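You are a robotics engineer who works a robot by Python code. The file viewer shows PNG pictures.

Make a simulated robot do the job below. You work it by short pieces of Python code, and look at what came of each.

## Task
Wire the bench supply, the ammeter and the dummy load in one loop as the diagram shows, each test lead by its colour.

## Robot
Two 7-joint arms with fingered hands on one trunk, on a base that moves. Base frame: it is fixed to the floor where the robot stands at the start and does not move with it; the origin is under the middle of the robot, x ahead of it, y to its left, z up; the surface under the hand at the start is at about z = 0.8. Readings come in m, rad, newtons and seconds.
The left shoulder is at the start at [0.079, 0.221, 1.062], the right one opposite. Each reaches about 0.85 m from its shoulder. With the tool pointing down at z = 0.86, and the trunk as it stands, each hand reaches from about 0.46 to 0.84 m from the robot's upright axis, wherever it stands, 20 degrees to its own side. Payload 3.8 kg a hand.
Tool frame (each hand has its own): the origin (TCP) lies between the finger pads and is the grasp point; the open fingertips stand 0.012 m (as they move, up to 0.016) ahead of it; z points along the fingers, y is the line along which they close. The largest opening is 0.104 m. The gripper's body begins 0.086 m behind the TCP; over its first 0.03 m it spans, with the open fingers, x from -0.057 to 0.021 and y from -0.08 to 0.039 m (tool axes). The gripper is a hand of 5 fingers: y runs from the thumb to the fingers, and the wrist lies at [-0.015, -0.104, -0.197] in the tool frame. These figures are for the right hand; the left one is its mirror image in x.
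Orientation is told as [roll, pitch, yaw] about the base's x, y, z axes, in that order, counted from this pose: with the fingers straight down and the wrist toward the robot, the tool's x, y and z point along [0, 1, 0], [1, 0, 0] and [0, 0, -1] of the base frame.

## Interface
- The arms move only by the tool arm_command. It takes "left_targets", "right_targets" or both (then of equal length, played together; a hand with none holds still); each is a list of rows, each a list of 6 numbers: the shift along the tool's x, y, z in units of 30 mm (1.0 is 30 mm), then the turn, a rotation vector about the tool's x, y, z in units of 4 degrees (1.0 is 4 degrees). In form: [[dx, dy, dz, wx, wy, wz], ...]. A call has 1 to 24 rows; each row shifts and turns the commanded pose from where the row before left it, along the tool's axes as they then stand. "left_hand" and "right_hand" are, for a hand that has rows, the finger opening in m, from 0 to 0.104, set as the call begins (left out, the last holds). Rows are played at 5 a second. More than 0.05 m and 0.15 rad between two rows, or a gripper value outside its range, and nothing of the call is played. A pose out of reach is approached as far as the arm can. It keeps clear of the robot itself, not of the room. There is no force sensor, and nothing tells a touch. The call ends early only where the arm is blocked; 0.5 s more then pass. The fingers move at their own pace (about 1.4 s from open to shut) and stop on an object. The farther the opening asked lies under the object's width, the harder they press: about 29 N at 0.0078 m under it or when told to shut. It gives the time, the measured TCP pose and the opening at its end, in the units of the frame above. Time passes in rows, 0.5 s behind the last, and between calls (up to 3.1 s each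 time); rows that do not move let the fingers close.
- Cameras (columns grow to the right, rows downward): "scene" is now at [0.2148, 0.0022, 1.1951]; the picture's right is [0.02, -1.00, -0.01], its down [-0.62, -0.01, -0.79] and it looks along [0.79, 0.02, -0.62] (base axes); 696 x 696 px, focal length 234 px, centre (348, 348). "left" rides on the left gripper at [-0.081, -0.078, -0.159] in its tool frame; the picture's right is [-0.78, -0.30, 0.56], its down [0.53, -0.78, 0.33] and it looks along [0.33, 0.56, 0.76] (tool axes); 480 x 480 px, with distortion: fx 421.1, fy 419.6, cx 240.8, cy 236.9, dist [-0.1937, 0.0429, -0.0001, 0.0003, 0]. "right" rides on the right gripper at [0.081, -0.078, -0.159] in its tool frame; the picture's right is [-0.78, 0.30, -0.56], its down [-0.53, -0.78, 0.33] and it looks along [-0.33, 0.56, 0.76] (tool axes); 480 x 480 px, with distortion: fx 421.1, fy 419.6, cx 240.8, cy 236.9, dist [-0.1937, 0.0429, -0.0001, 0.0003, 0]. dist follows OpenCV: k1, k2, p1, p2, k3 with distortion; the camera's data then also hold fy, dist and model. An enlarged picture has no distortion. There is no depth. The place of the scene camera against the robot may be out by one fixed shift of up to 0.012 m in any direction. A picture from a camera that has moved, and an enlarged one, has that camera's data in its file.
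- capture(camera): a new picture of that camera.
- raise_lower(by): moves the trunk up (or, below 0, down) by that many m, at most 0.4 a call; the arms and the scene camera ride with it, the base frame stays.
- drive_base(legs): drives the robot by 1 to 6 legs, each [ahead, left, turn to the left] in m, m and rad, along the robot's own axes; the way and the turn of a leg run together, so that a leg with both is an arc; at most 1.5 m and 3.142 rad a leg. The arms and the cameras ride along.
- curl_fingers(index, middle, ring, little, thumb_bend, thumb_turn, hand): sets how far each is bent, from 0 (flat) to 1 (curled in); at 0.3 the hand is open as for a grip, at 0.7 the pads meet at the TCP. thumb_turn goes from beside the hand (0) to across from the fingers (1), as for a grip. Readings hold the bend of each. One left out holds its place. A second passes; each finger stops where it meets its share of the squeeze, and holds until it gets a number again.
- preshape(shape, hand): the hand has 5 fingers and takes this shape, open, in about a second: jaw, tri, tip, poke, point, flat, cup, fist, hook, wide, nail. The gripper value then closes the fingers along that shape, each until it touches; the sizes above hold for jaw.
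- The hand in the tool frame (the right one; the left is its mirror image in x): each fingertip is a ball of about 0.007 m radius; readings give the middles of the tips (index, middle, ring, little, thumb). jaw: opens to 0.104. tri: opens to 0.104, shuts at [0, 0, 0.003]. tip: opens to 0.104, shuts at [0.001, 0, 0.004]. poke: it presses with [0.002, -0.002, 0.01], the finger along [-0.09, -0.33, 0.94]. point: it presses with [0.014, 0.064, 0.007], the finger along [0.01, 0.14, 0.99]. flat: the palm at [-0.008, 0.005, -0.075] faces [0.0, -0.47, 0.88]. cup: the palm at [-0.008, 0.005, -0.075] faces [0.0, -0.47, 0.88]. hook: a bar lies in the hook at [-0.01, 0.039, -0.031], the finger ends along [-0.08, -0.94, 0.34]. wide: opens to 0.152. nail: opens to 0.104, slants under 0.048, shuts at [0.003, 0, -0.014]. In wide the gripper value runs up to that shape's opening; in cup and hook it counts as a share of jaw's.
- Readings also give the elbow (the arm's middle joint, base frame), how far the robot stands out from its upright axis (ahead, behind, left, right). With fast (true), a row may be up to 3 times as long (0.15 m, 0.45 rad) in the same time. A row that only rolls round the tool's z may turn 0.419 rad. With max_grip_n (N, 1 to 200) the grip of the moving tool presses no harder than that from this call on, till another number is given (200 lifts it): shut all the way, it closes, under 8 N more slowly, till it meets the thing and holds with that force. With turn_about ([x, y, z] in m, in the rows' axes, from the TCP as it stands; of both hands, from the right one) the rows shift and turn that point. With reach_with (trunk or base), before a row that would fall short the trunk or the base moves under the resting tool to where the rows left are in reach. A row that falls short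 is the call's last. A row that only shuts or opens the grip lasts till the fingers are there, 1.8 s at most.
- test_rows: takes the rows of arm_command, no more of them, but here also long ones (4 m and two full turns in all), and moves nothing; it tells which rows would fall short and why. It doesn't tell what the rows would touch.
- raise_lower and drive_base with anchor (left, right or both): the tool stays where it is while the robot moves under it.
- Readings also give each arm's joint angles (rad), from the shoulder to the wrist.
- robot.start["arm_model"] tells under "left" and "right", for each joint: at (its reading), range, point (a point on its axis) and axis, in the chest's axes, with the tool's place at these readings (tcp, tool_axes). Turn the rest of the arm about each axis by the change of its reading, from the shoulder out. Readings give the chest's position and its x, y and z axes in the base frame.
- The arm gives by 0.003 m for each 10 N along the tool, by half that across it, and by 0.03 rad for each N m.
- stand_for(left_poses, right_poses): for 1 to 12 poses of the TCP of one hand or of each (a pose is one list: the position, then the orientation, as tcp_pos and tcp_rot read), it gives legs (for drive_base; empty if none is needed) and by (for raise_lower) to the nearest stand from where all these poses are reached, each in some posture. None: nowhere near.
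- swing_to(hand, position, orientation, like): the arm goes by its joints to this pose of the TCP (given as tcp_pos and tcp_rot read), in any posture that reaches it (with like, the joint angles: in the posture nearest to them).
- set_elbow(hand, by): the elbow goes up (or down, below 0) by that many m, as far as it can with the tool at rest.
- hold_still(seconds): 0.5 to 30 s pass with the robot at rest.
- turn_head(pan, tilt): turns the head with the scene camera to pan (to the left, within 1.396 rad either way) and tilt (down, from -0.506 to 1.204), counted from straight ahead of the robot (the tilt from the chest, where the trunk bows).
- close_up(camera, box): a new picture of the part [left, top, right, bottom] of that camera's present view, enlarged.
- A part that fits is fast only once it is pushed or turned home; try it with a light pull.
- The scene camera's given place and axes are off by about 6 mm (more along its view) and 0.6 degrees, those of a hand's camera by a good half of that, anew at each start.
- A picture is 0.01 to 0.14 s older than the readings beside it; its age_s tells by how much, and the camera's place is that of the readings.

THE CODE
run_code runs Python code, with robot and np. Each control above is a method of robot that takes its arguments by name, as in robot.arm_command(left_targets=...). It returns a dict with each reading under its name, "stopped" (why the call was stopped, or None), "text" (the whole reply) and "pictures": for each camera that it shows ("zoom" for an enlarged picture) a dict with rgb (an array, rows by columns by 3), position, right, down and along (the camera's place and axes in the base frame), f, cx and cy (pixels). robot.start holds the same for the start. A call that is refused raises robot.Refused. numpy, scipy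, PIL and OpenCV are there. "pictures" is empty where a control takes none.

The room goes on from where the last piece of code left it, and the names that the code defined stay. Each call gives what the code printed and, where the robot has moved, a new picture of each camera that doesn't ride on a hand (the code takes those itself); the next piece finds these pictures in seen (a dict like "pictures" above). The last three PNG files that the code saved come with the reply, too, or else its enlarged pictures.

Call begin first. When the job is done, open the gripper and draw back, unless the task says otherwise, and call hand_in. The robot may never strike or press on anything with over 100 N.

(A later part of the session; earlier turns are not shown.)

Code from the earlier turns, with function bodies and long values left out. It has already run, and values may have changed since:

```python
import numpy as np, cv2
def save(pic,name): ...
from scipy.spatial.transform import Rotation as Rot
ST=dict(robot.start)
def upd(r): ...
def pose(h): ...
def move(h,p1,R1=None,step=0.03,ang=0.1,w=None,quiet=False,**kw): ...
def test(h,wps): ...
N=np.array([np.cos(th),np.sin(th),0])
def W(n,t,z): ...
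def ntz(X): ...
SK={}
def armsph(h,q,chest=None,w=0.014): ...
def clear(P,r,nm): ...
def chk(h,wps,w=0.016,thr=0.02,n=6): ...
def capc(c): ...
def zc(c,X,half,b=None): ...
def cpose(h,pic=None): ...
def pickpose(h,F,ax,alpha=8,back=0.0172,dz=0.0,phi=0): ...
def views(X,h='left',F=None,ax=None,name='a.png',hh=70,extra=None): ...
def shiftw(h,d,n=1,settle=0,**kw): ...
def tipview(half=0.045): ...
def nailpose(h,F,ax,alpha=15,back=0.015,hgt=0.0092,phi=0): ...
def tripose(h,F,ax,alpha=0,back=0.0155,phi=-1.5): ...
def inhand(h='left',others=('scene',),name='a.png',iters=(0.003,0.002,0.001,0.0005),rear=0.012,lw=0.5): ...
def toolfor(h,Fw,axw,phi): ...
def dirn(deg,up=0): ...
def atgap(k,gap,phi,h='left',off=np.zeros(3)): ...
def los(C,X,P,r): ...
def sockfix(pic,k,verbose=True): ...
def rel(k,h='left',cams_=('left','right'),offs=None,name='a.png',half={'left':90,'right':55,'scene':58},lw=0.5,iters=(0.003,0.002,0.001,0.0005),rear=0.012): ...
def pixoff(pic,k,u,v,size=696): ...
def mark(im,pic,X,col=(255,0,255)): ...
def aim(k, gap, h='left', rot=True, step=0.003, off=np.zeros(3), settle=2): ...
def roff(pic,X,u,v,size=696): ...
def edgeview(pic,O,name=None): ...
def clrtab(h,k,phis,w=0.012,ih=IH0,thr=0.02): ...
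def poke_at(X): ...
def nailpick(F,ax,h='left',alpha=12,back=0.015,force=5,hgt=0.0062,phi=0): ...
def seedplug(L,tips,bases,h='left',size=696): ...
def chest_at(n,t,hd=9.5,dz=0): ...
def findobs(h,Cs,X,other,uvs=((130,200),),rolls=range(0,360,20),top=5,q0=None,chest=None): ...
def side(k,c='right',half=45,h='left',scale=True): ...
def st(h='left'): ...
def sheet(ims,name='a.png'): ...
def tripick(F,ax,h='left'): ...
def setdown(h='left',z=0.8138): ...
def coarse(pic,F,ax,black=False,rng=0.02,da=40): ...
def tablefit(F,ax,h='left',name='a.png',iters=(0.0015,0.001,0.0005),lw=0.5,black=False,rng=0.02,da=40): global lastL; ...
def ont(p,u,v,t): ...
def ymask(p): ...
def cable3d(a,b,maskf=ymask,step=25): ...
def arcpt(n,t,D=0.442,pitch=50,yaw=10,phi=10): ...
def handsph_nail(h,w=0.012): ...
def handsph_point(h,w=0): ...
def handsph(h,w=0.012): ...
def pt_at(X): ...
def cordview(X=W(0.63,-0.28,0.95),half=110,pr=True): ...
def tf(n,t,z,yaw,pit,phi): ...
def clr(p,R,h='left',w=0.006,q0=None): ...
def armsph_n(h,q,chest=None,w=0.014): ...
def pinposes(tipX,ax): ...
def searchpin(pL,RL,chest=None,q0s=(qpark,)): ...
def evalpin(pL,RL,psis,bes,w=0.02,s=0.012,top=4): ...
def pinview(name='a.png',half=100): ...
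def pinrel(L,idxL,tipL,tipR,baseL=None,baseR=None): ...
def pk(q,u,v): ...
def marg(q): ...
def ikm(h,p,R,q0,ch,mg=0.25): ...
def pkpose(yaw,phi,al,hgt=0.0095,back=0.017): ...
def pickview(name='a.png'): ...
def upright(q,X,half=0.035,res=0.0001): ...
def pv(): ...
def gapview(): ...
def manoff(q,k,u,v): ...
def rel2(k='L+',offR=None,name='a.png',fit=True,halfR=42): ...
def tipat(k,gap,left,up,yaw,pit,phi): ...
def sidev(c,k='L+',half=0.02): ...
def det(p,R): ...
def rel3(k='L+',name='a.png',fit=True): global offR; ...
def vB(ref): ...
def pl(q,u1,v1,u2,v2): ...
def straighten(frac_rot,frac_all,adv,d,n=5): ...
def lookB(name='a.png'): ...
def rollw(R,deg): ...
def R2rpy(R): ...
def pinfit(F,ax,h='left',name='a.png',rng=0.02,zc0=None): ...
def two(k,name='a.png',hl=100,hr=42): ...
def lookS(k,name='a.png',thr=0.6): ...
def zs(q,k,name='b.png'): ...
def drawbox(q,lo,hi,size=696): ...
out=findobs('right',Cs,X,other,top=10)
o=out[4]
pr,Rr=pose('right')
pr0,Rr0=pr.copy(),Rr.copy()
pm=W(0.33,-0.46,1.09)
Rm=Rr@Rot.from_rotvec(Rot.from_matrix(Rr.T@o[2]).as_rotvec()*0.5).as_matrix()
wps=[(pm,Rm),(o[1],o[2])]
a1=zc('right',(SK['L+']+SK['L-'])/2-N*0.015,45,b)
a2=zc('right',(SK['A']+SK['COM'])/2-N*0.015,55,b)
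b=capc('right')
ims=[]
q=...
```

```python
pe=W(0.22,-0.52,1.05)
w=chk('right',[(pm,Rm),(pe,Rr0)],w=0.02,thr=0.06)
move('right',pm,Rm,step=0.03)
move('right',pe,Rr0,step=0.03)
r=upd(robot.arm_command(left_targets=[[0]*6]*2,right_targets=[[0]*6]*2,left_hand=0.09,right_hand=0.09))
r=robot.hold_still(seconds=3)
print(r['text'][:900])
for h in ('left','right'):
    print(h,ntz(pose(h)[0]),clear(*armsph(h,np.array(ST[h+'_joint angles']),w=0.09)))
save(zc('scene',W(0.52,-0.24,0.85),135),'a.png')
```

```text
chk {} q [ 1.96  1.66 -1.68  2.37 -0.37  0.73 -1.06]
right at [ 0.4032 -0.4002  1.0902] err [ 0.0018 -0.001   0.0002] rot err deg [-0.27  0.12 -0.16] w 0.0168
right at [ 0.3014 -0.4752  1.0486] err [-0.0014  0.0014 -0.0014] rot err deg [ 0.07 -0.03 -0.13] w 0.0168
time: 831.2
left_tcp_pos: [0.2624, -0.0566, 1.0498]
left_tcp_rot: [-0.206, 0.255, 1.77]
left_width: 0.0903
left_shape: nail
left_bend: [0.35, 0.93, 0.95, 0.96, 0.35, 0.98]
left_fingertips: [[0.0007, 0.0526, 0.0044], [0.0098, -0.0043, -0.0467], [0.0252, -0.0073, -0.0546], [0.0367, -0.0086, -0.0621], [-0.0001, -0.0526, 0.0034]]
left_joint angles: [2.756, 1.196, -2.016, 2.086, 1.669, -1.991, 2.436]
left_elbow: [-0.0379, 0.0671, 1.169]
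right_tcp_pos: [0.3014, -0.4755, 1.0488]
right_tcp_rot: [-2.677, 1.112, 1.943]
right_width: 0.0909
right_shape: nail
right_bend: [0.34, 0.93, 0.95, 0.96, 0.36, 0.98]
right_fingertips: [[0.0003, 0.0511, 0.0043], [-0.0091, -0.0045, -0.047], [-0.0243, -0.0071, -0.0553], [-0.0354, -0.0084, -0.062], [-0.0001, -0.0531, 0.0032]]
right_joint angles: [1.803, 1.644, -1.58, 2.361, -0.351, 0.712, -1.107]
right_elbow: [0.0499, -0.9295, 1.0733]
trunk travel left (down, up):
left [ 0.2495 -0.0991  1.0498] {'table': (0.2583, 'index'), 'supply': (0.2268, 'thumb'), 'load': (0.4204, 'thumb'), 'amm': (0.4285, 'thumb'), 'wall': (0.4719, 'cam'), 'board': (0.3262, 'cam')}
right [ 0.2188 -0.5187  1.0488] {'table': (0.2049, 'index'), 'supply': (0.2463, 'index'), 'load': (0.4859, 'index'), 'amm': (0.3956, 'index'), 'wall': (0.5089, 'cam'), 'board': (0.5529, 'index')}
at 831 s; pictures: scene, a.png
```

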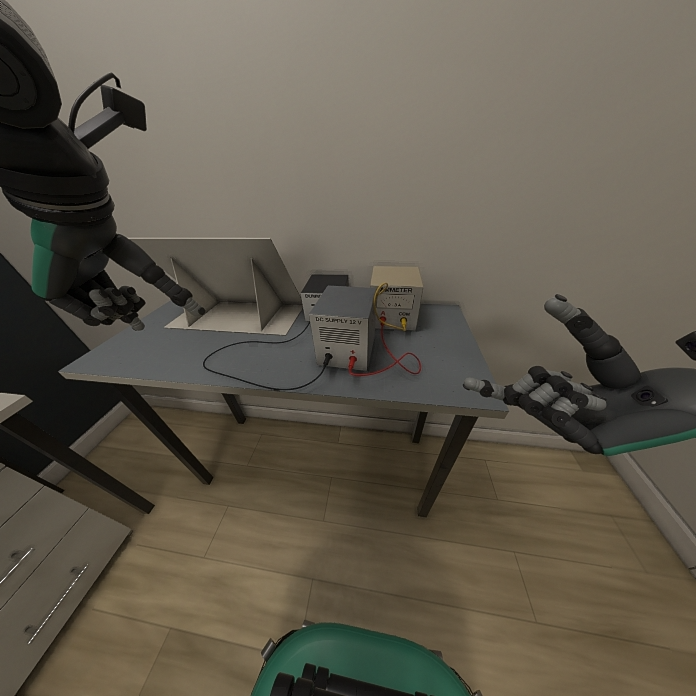

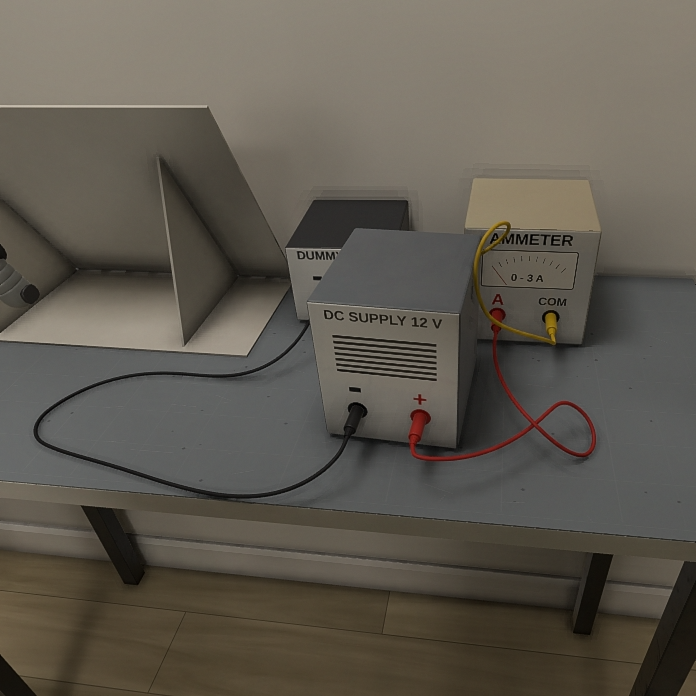

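Request:
hand_in()

```text
Handed in.
```

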